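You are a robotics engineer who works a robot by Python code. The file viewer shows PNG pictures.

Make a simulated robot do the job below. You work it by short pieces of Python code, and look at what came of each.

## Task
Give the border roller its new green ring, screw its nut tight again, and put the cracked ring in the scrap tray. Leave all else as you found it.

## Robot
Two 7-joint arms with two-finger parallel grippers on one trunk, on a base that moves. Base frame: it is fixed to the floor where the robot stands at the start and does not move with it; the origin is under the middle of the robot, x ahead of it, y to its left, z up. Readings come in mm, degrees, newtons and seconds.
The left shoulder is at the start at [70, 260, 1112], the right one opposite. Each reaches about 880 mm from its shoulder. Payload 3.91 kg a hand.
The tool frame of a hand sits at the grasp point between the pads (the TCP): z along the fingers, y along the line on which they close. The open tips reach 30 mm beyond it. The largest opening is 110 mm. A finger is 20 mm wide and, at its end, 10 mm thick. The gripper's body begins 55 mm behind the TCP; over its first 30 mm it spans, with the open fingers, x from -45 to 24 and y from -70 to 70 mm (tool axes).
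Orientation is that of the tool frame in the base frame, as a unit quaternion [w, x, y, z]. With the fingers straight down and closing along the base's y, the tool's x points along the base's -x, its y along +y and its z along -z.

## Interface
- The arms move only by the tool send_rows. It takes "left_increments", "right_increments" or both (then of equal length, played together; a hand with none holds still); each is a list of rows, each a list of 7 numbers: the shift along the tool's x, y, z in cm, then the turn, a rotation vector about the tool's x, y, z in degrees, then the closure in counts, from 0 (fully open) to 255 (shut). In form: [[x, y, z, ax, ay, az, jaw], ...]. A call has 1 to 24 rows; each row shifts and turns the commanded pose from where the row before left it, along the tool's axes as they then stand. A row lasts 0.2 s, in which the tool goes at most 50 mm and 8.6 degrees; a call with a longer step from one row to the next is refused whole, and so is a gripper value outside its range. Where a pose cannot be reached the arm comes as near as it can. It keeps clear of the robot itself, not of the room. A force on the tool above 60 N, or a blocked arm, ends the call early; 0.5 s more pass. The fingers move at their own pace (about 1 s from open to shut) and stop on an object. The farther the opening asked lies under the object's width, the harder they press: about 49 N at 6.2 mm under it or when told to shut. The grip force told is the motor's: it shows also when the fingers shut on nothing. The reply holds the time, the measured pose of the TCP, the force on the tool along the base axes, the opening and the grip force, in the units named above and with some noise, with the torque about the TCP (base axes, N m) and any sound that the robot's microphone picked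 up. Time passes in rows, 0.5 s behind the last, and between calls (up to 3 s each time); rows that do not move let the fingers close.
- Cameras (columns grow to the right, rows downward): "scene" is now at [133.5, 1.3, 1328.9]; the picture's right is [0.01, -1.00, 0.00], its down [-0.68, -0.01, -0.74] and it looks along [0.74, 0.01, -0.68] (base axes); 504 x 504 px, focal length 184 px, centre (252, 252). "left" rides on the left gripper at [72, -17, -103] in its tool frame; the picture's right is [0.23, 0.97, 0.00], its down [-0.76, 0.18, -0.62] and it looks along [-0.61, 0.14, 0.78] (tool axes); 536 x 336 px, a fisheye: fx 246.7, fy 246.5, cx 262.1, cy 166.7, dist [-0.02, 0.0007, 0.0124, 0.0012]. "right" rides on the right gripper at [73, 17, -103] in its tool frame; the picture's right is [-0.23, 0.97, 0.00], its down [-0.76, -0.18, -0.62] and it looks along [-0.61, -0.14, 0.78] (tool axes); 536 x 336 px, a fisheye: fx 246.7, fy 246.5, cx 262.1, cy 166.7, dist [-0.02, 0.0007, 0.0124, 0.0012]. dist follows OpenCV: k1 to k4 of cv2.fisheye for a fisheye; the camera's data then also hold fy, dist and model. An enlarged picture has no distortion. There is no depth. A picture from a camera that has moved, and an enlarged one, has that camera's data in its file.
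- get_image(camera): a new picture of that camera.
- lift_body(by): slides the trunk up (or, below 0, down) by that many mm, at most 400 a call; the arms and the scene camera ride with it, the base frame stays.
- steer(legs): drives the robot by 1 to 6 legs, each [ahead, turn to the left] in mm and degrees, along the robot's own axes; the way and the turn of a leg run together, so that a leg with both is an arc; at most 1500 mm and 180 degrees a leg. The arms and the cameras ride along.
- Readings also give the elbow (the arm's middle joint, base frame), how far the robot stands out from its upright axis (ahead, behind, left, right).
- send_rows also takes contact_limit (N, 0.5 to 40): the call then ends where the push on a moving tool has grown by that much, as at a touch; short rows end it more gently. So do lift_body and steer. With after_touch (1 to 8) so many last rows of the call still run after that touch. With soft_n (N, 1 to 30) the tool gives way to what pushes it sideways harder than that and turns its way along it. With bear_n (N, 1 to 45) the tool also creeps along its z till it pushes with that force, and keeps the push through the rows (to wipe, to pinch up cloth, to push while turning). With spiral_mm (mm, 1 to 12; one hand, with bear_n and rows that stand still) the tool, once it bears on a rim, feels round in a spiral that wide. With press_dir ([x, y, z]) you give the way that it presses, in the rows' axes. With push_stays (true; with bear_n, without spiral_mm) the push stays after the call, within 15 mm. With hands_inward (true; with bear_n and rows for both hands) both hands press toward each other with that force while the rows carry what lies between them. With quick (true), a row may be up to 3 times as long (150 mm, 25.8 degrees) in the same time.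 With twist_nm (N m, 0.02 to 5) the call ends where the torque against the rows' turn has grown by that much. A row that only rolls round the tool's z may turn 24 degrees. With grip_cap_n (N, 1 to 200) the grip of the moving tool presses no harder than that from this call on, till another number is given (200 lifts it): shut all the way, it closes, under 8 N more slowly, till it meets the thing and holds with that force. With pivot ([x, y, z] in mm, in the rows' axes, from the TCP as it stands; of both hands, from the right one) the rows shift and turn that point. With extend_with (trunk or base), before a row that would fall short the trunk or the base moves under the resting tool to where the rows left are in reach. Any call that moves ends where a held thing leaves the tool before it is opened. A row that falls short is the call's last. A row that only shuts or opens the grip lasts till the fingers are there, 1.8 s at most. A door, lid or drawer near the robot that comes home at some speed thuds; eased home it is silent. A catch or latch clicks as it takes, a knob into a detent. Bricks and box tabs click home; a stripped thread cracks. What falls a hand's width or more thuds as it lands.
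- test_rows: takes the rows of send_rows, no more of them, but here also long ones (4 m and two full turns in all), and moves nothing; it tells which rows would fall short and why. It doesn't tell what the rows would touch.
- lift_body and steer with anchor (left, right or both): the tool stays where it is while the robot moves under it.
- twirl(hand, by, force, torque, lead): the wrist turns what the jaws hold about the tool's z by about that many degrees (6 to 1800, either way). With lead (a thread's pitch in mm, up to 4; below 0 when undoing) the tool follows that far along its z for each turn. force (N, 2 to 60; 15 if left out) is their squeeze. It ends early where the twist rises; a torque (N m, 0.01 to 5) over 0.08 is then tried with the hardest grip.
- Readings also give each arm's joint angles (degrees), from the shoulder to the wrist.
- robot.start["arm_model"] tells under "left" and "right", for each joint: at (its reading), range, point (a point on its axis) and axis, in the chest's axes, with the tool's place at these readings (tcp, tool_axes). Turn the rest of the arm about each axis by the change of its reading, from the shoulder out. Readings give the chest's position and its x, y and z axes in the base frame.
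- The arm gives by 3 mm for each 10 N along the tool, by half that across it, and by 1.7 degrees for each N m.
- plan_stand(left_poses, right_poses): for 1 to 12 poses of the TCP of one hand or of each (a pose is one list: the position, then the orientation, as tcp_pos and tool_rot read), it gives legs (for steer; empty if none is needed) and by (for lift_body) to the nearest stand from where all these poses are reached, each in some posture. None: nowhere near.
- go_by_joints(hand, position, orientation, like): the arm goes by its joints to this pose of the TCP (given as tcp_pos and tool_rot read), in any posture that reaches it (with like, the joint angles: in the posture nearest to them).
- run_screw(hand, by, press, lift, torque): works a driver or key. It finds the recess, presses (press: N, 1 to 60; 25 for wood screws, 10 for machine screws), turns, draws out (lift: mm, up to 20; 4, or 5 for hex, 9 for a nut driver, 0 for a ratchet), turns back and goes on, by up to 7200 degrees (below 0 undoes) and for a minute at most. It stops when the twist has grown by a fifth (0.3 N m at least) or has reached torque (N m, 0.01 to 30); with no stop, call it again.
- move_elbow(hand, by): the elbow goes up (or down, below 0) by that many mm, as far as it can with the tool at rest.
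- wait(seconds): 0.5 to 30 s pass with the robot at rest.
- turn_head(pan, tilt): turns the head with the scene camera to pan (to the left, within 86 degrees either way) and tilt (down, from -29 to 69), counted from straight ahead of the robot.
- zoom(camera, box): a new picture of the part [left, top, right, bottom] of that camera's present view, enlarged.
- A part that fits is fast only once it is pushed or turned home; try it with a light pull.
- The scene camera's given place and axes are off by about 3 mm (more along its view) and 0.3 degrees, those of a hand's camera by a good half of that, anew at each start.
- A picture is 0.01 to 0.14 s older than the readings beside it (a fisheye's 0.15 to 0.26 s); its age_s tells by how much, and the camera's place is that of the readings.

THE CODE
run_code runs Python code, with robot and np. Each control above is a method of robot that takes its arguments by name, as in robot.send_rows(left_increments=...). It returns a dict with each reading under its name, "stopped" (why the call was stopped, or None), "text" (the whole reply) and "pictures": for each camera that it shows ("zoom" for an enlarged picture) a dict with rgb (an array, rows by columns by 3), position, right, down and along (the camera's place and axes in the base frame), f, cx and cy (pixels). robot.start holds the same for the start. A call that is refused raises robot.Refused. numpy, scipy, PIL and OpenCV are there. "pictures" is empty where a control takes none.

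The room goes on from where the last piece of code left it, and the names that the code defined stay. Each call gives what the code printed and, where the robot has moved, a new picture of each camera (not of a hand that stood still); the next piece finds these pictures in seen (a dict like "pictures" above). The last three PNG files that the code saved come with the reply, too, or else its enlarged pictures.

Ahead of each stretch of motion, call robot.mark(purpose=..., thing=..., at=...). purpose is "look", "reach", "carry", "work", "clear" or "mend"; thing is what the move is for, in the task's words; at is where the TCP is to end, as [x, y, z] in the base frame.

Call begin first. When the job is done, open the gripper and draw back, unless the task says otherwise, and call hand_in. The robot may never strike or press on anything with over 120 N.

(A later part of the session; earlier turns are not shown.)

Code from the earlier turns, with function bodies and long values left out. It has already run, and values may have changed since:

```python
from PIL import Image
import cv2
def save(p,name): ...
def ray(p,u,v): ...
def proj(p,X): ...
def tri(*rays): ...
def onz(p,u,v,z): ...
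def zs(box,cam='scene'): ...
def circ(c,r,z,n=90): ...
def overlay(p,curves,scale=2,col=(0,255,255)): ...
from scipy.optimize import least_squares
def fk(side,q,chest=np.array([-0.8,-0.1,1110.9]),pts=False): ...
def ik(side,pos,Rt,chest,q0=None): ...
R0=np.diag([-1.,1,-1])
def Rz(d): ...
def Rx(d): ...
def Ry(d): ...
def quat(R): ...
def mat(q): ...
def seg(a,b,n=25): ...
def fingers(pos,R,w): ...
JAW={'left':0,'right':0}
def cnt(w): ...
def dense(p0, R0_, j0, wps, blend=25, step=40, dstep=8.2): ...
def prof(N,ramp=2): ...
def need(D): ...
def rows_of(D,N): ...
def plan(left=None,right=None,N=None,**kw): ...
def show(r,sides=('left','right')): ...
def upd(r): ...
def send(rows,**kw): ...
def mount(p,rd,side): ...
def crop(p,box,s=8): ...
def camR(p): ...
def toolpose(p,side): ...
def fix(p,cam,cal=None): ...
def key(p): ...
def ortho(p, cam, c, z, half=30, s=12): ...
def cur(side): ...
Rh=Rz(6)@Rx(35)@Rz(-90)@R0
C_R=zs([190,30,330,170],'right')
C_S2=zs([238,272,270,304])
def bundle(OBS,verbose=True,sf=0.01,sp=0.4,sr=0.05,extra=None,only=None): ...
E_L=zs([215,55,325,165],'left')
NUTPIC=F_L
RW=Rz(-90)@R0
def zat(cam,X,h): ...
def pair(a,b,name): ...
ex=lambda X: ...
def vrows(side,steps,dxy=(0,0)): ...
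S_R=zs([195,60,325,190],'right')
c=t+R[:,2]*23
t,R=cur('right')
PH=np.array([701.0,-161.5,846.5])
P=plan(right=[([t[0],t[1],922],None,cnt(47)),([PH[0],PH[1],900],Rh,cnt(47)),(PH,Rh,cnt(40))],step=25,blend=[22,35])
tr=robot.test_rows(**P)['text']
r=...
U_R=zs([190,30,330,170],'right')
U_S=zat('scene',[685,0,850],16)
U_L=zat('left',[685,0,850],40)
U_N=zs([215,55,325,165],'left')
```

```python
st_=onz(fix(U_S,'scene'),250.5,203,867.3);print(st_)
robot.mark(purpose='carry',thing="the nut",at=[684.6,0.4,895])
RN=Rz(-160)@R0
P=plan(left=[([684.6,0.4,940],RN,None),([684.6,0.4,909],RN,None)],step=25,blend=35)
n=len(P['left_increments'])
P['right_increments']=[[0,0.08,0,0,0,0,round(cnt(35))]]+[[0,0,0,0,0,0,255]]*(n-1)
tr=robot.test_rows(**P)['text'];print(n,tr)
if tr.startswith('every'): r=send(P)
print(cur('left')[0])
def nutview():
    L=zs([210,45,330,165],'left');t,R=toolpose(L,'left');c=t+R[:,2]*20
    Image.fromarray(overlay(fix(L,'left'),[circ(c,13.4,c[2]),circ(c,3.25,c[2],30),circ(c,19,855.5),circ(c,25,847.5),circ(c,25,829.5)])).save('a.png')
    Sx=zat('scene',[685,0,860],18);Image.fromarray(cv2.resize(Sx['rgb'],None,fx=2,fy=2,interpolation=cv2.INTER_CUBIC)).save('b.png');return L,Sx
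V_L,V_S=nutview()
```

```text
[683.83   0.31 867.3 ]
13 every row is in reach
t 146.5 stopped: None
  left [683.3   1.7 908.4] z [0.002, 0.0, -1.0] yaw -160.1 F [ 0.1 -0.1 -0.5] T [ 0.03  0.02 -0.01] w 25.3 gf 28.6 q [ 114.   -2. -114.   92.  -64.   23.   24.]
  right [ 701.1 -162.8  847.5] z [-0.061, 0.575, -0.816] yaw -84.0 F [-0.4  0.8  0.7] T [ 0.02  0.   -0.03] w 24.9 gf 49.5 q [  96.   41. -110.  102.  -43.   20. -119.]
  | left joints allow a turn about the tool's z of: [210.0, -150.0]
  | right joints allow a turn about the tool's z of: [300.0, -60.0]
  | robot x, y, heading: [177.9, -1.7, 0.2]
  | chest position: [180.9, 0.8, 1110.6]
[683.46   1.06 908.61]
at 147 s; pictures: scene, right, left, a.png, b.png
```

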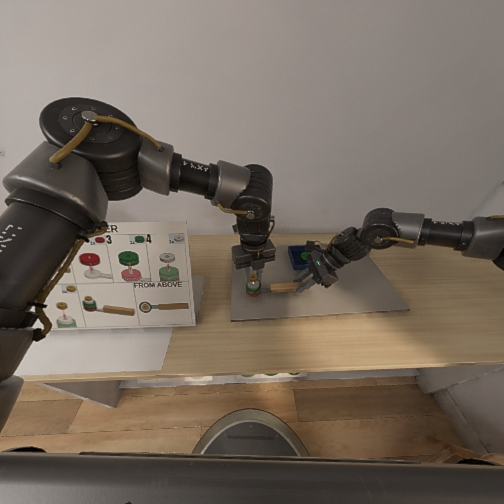

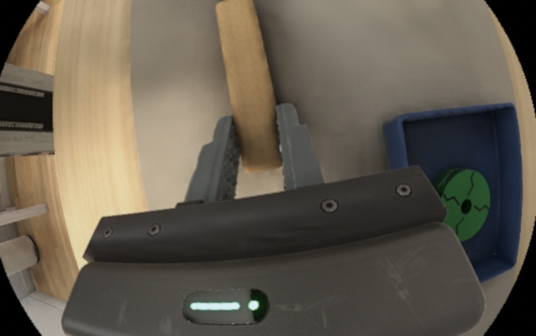

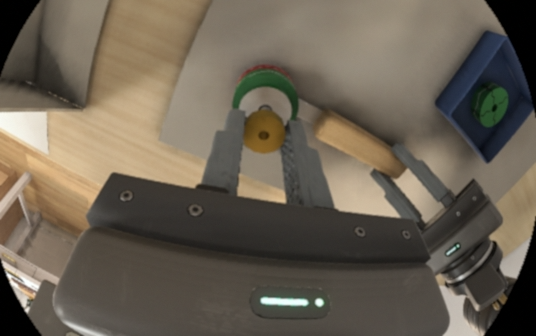

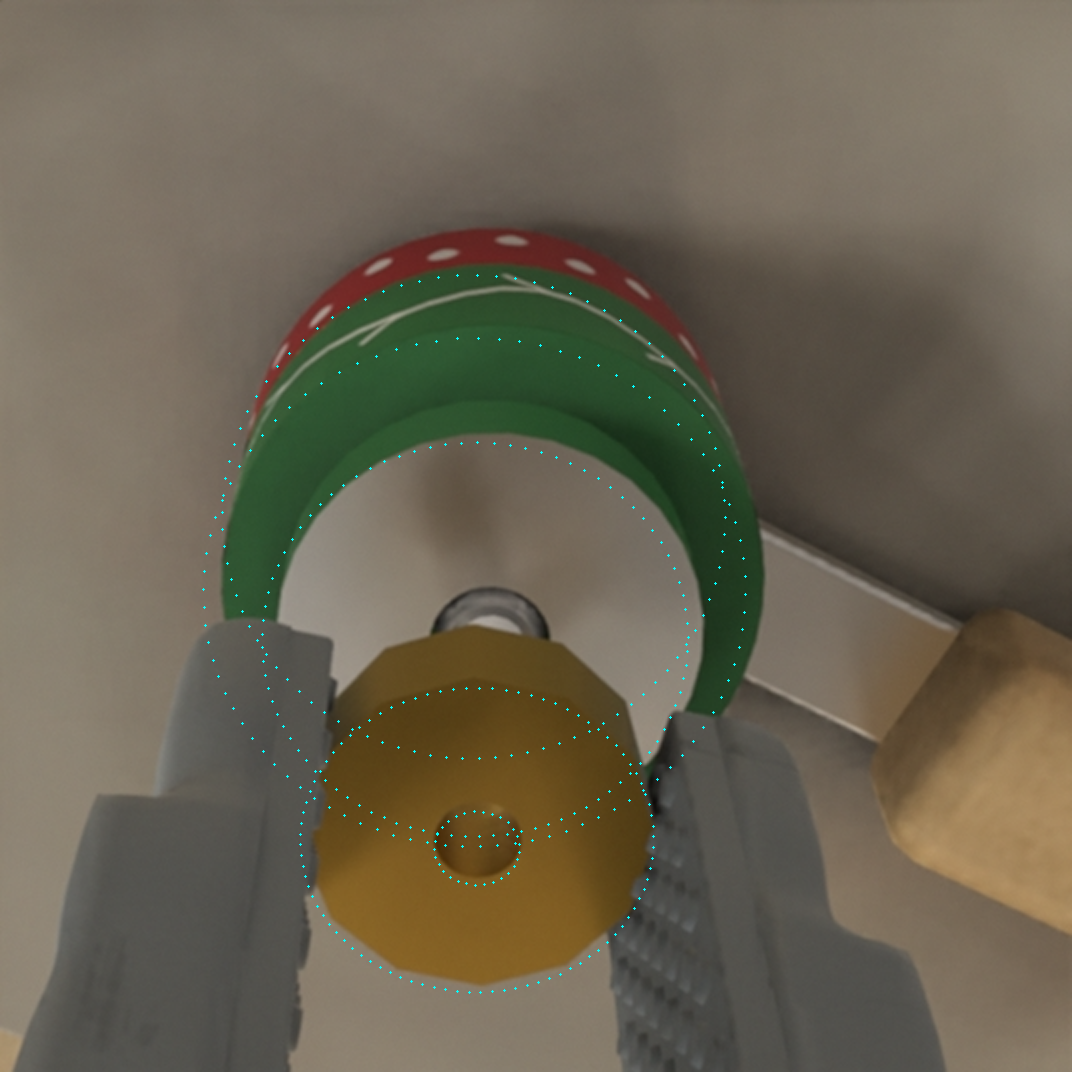

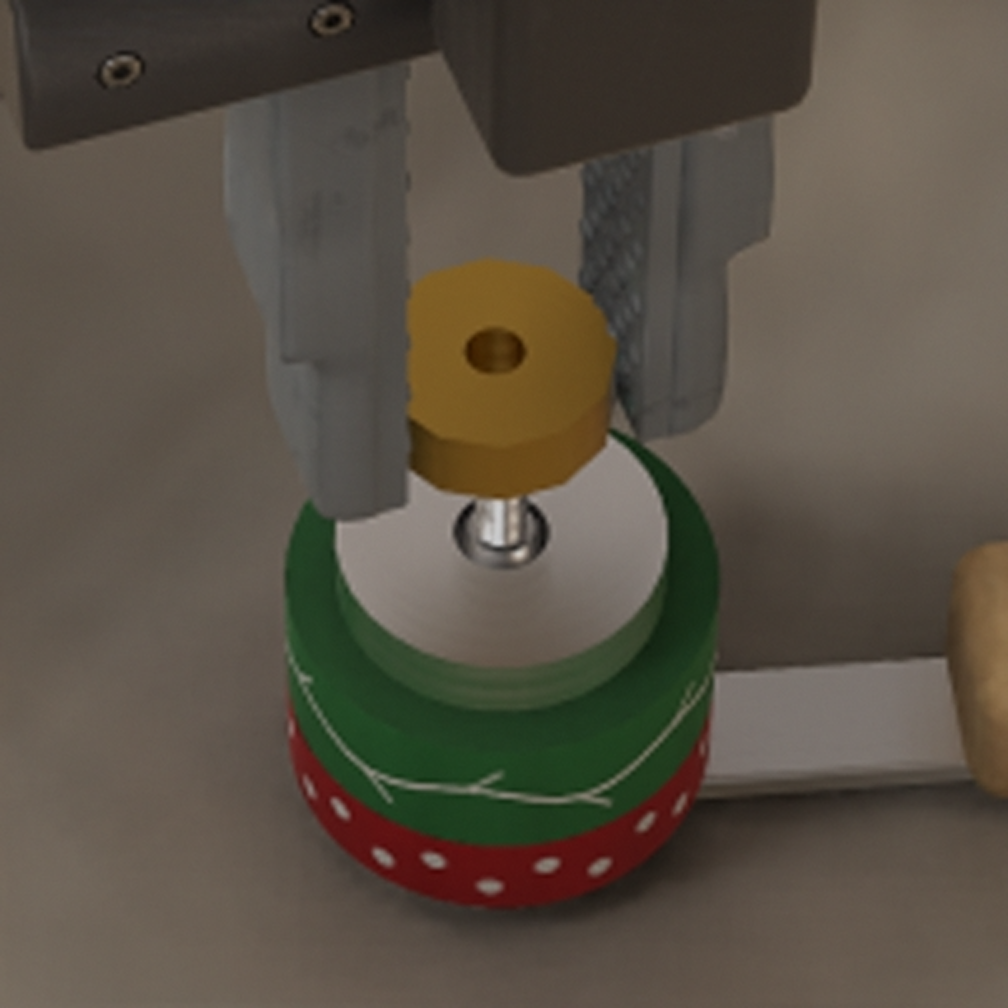

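```python
qL,qS=fix(V_L,'left'),fix(V_S,'scene')
def fitc(q,uvs,r,z,c0):
    W=np.array([onz(q,u,v,z) for u,v in uvs])[:,:2]
    s=least_squares(lambda c:np.linalg.norm(W-c,axis=1)-r,c0);return np.r_[s.x,z],s.fun
wc,e=fitc(qL,np.array([(490,432),(280,612),(703,630),(345,480),(640,488)])/2,19,855.5,[684,0]);print(wc,e,proj(qL,wc)*2)
Wc,e1=tri(ray(qL,*proj(qL,wc)[0]),ray(qS,501.5/2,532/2));Nc,e2=tri(ray(qL,479.5/2,840/2),ray(qS,495/2,350/2))
print(Wc,Nc,e1,e2,Wc-Nc)
d=(Wc-Nc)[:2]+[0,-0.1]
if np.linalg.norm(d)<3:
    r=send(vrows('left',[-1.5]+[-1.5]*3+[-2]*8,d),contact_limit=3)
    print(cur('left')[0]);V_L,V_S=nutview()
```

```text
[685.06   0.26 855.5 ] [-0.1  -0.28 -0.05  0.27 -0.08] [[489.6  642.49]]
[684.83   0.21 854.95] [683.89   1.06 888.05] [np.float64(0.0948196979783355), np.float64(0.09481969797832246)] [np.float64(0.19723586537700444), np.float64(0.19723586537696625)] [  0.93  -0.86 -33.1 ]
t 149.1 stopped: stopped in row 10 (left hand): the force on the tool changed by as much as was asked; the commanded pose now lies on the row's line, as far along as the tool got
  left [685.6  -0.3 893.8] z [0.0, 0.0, -1.0] yaw -160.1 F [ 0.2 -0.5  0.7] T [ 0.05  0.04 -0.02] w 25.3 gf 28.4 q [ 112.   -3. -115.   91.  -64.   22.   24.]
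  | left joints allow a turn about the tool's z of: [210.0, -150.0]
  | robot x, y, heading: [177.9, -1.7, 0.2]
  | chest position: [180.8, 0.8, 1110.6]
  | stopped in row 10 (left hand): the force on the tool changed by as much as was asked; the commanded pose now lies on the row's line, as far along as the tool got
[686.05  -0.66 893.68]
at 149 s; pictures: scene, left, a.png, b.png
```

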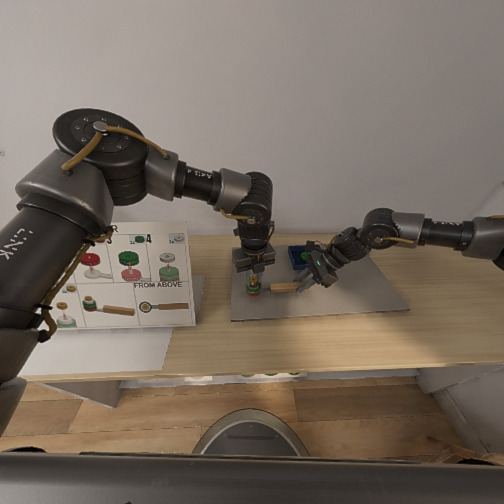

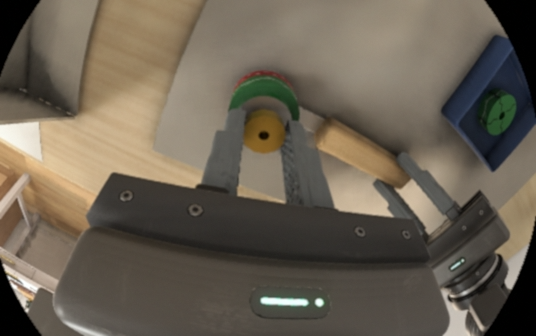

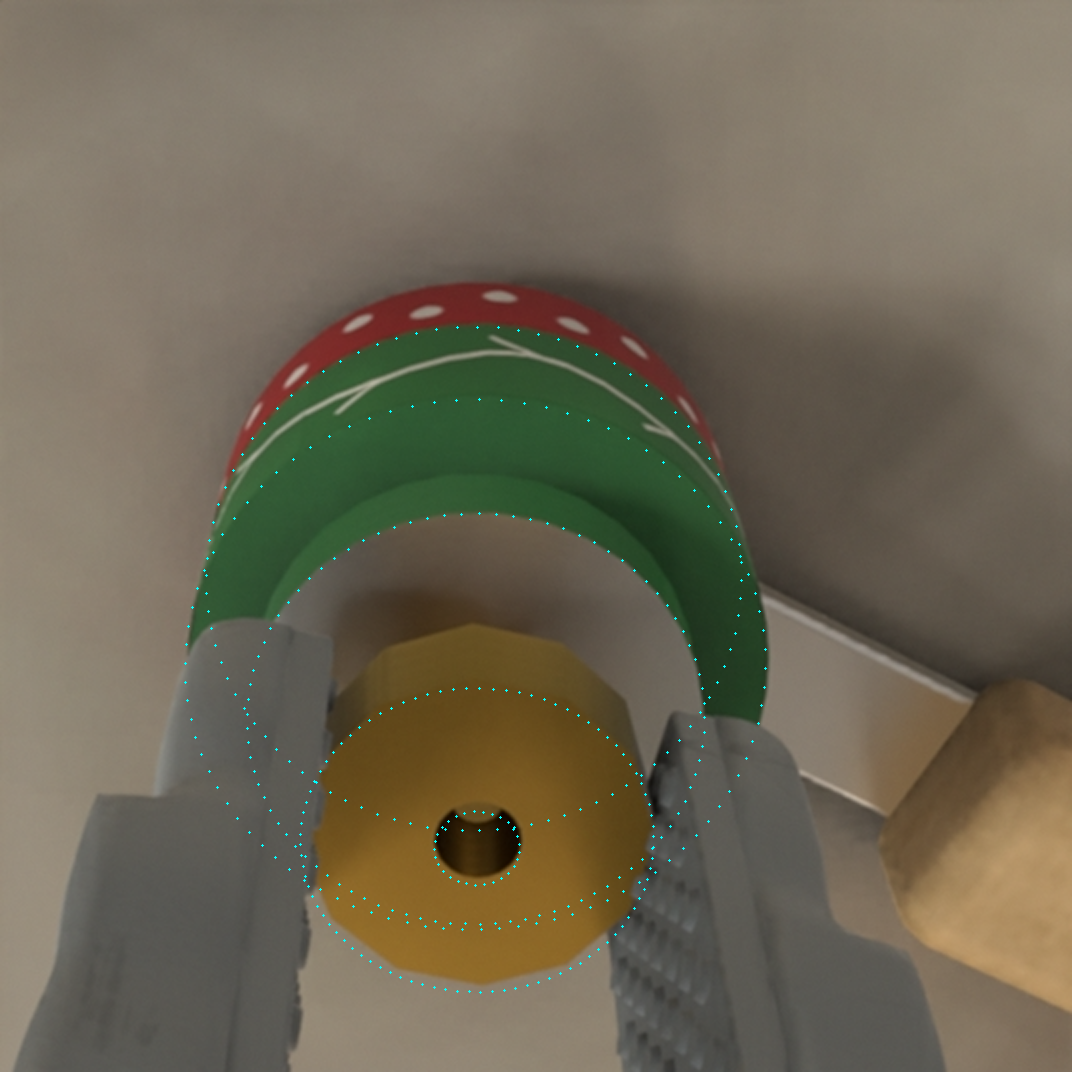

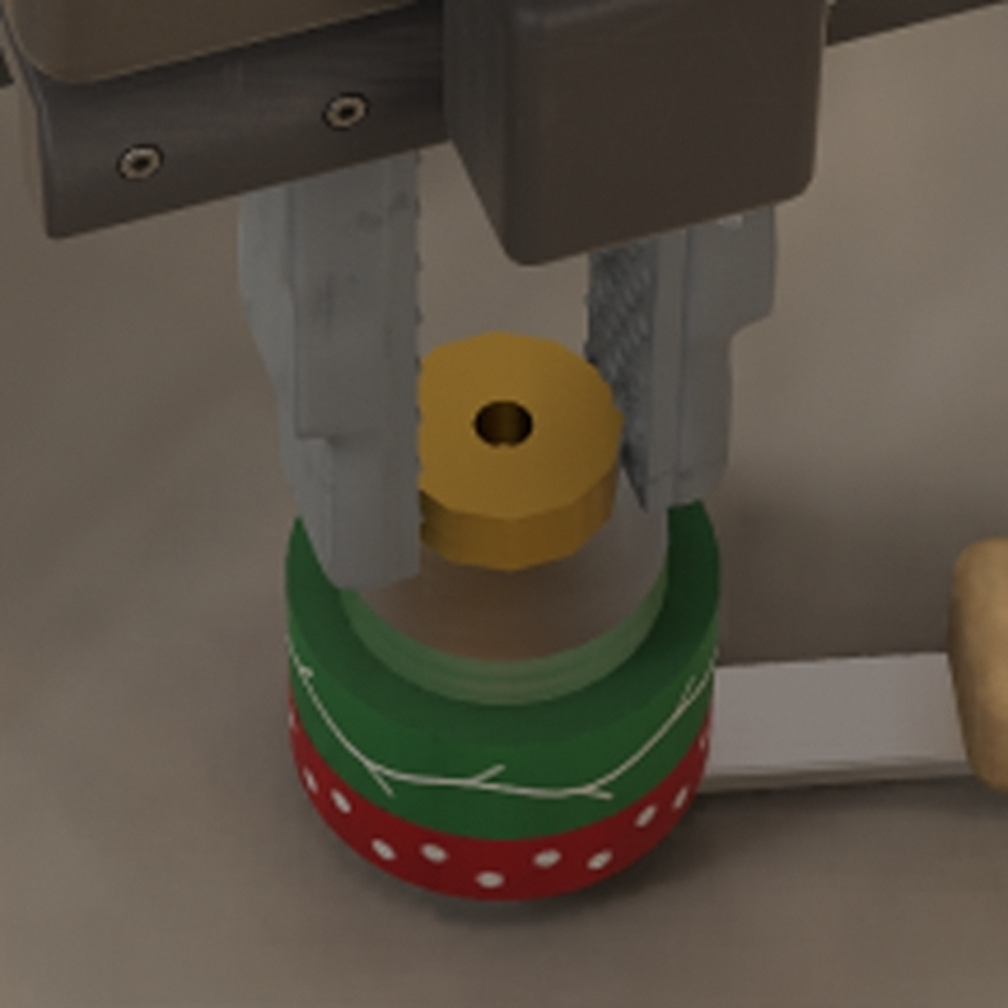

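```python
robot.mark(purpose='work',thing="the nut",at=[685.7,-0.3,889])
r=upd(robot.twirl(hand='left',by=1800,force=20,torque=0.6,lead=1.0));show(r)
print(cur('left')[0]);V_L,V_S=nutview()
W_L=zs([215,55,325,165],'left');pair(E_L,W_L,'c.png')
```

```text
t 220.8 stopped: it turns too hard, or the strokes slip, at about 0.57 N m
  left [686.   -0.3 886. ] z [-0.009, 0.009, -1.0] yaw 126.8 F [0.2 0.2 0.3] T [-0.03  0.01  0.01] w 39.4 gf 0.0 q [ 102.   -1. -100.   86.  -81.   13.  -56.]
  right [ 702.9 -163.5  847. ] z [-0.054, 0.577, -0.815] yaw -84.6 F [ 1.7 -0.4  0. ] T [ 0.01 -0.02 -0.14] w 24.9 gf 48.7 q [  96.   41. -110.  102.  -43.   20. -119.]
  | left_mean force: [-0.94, 0.23, 0.31]
  | right_mean force: [1.94, -0.44, 0.43]
  | robot x, y, heading: [178.0, -1.7, 0.2]
  | chest position: [181.2, 0.7, 1110.6]
  | fingers rolled: 1475.0
  | strokes: 12
  | stopped: it turns too hard, or the strokes slip, at about 0.57 N m
[686.73  -1.21 887.35]
at 221 s; pictures: scene, left, a.png, b.png, c.png
```

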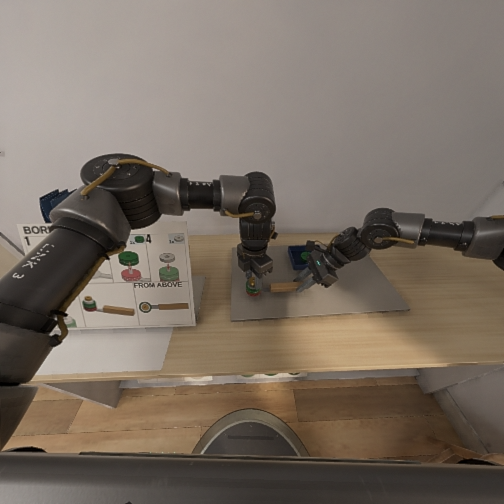

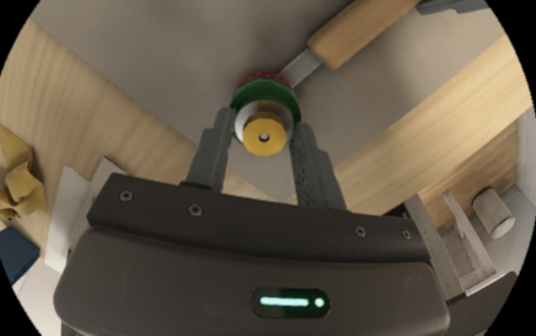

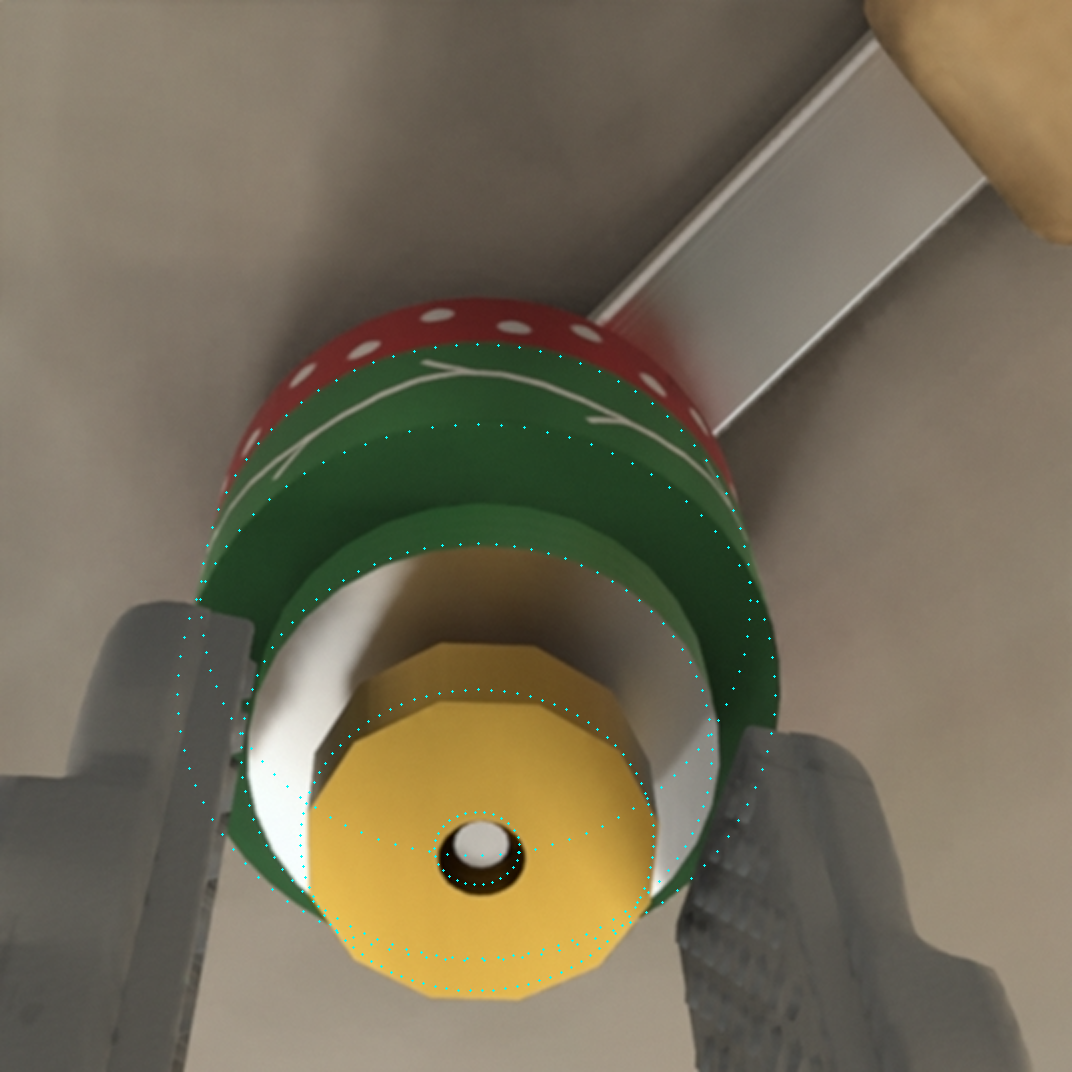

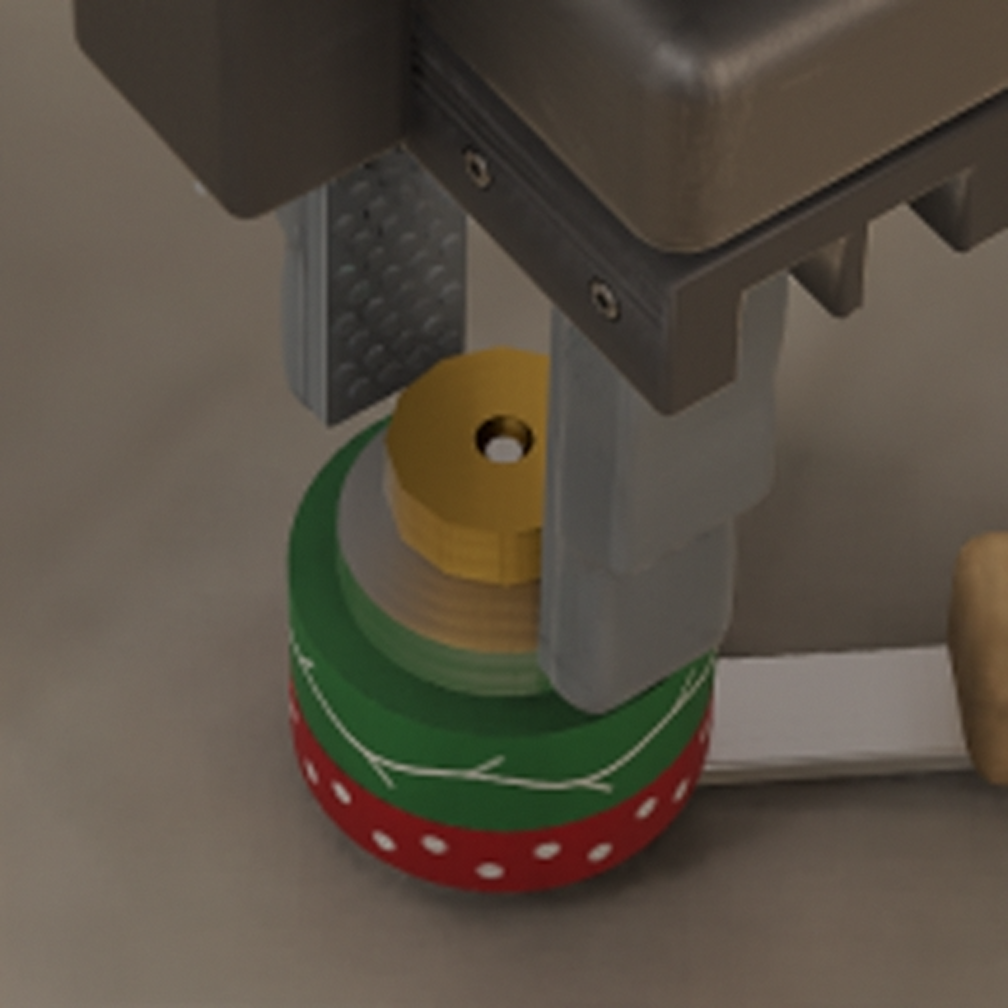

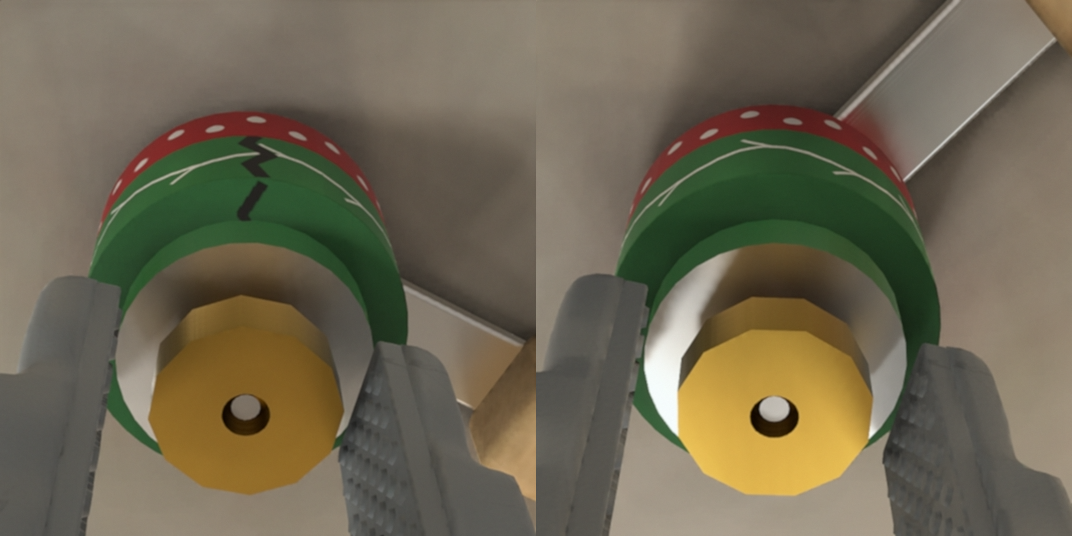

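```python
def nutang(p,uvs):
    W=np.array([onz(fix(p,'left'),u/2,v/2,869.5) for u,v in uvs])[:,:2]
    s=least_squares(lambda c:np.linalg.norm(W-c[:2],axis=1)-c[2],[685,0,13]);V=W-s.x[:2]
    a=np.arctan2(V[:,1],V[:,0]);return s.x,np.degrees(np.angle(np.exp(12j*a).mean()))/12
print(nutang(E_L,[(687,826),(657,911),(590,967),(499,990),(405,973),(330,917),(297,835),(484,652)]))
print(nutang(V_L,[(441,701),(533,703),(611,746),(657,820),(649,902),(600,966),(520,999),(431,997),(353,959),(309,892),(309,810),(355,741)]))
Image.fromarray(np.hstack([crop(E_L,[214,383,278,447]),crop(W_L,[207,385,271,449])])).save('a.png')
```

```text
(array([686.  ,   0.04,  13.3 ]), np.float64(4.930005866613284))
(array([686.67,  -1.63,  13.51]), np.float64(3.075995871181495))
at 221 s; pictures: a.png
```

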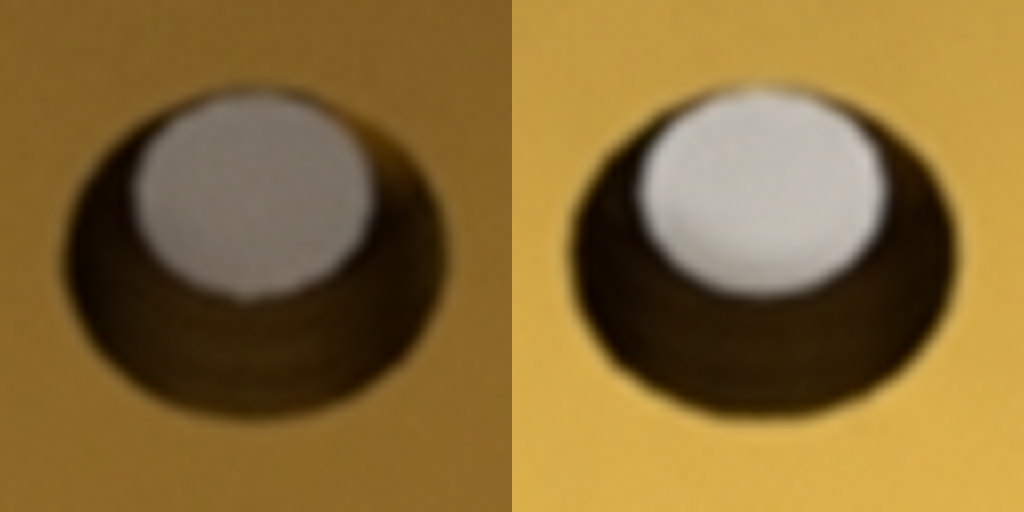

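```python
robot.mark(purpose='clear',thing="the border roller",at=[650,30,1000])
tl,Rl_=cur('left');tr_,Rr_=cur('right')
JAW['left']=round(cnt(42));JAW['right']=round(cnt(42))
P=plan(left=[(tl+[0,0,50],None,cnt(70)),([650,30,1000],None,0)],right=[(tr_+[0,-15,45],None,cnt(70)),([670,-240,980],None,0)],step=24)
P['left_increments']=[[0,0,0,0,0,0,JAW['left']]]+P['left_increments'];P['right_increments']=[[0,0,0,0,0,0,JAW['right']]]+P['right_increments']
tr=robot.test_rows(**P)['text'];print(len(P['right_increments']),tr)
if tr.startswith('every'): r=send(P)
pair(C_S2,zs([238,272,270,304]),'a.png');save(zs([222,215,342,335]),'b.png')
```

```text
10 every row is in reach
t 223.6 stopped: None
  left [648.9  31.2 999.9] z [-0.011, 0.01, -1.0] yaw 126.8 F [-0.2  0.2  0.7] T [0.02 0.02 0.01] w 109.5 gf 0.0 q [ 124.    4. -108.  101.  -69.   31.  -46.]
  right [ 669.9 -240.6  980.6] z [-0.059, 0.576, -0.815] yaw -84.3 F [-0.3 -0.8  0.1] T [-0.01  0.04 -0.01] w 107.7 gf 0.0 q [ 113.   54. -107.  110.  -56.   34. -117.]
  | left joints allow a turn about the tool's z of: [130.0, -220.0]
  | right joints allow a turn about the tool's z of: [290.0, -60.0]
  | robot x, y, heading: [177.9, -1.7, 0.2]
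  | chest position: [180.7, 0.6, 1110.2]
at 224 s; pictures: scene, right, left, a.png, b.png
```

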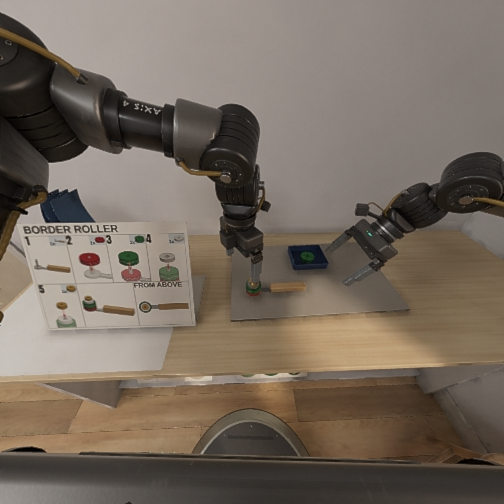

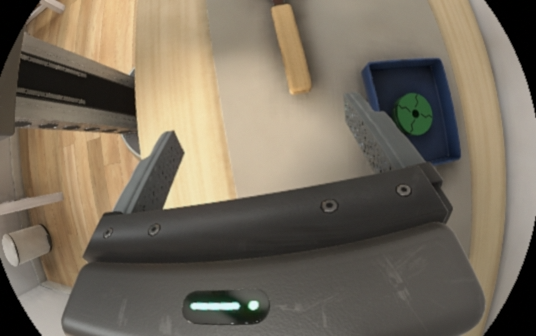

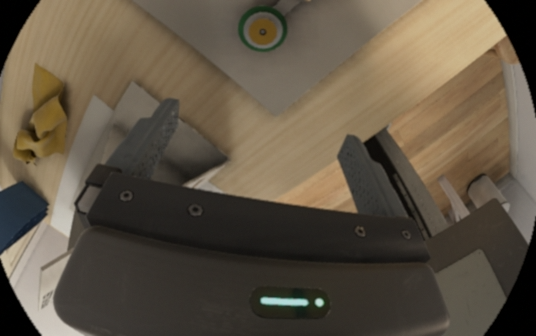

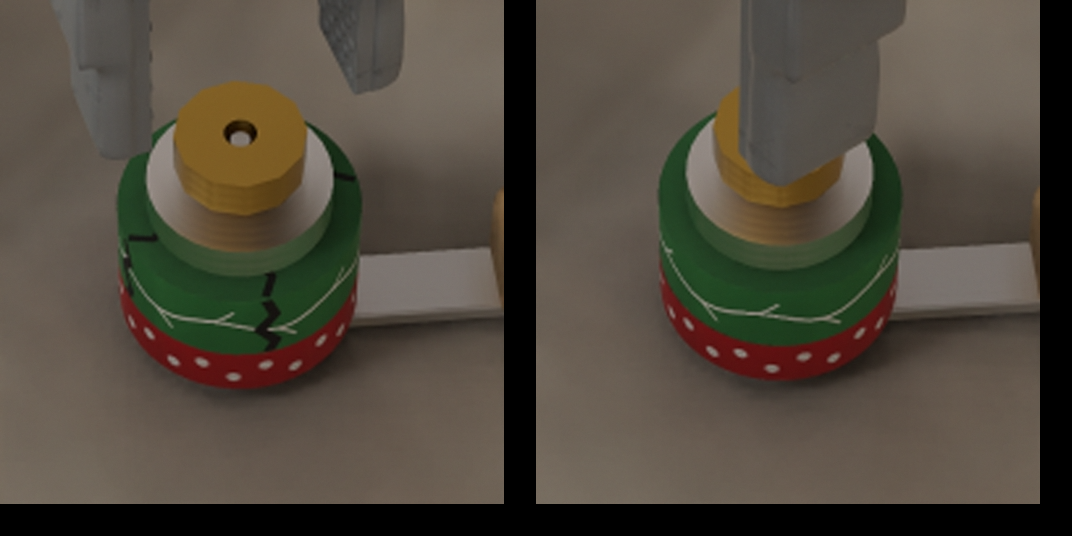

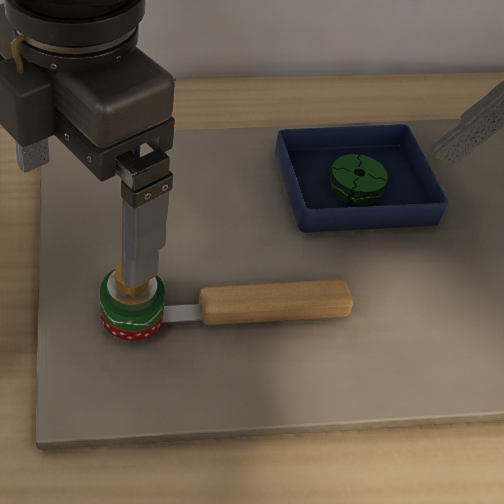

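Request:
hand_in()

```text
Handed in.
```

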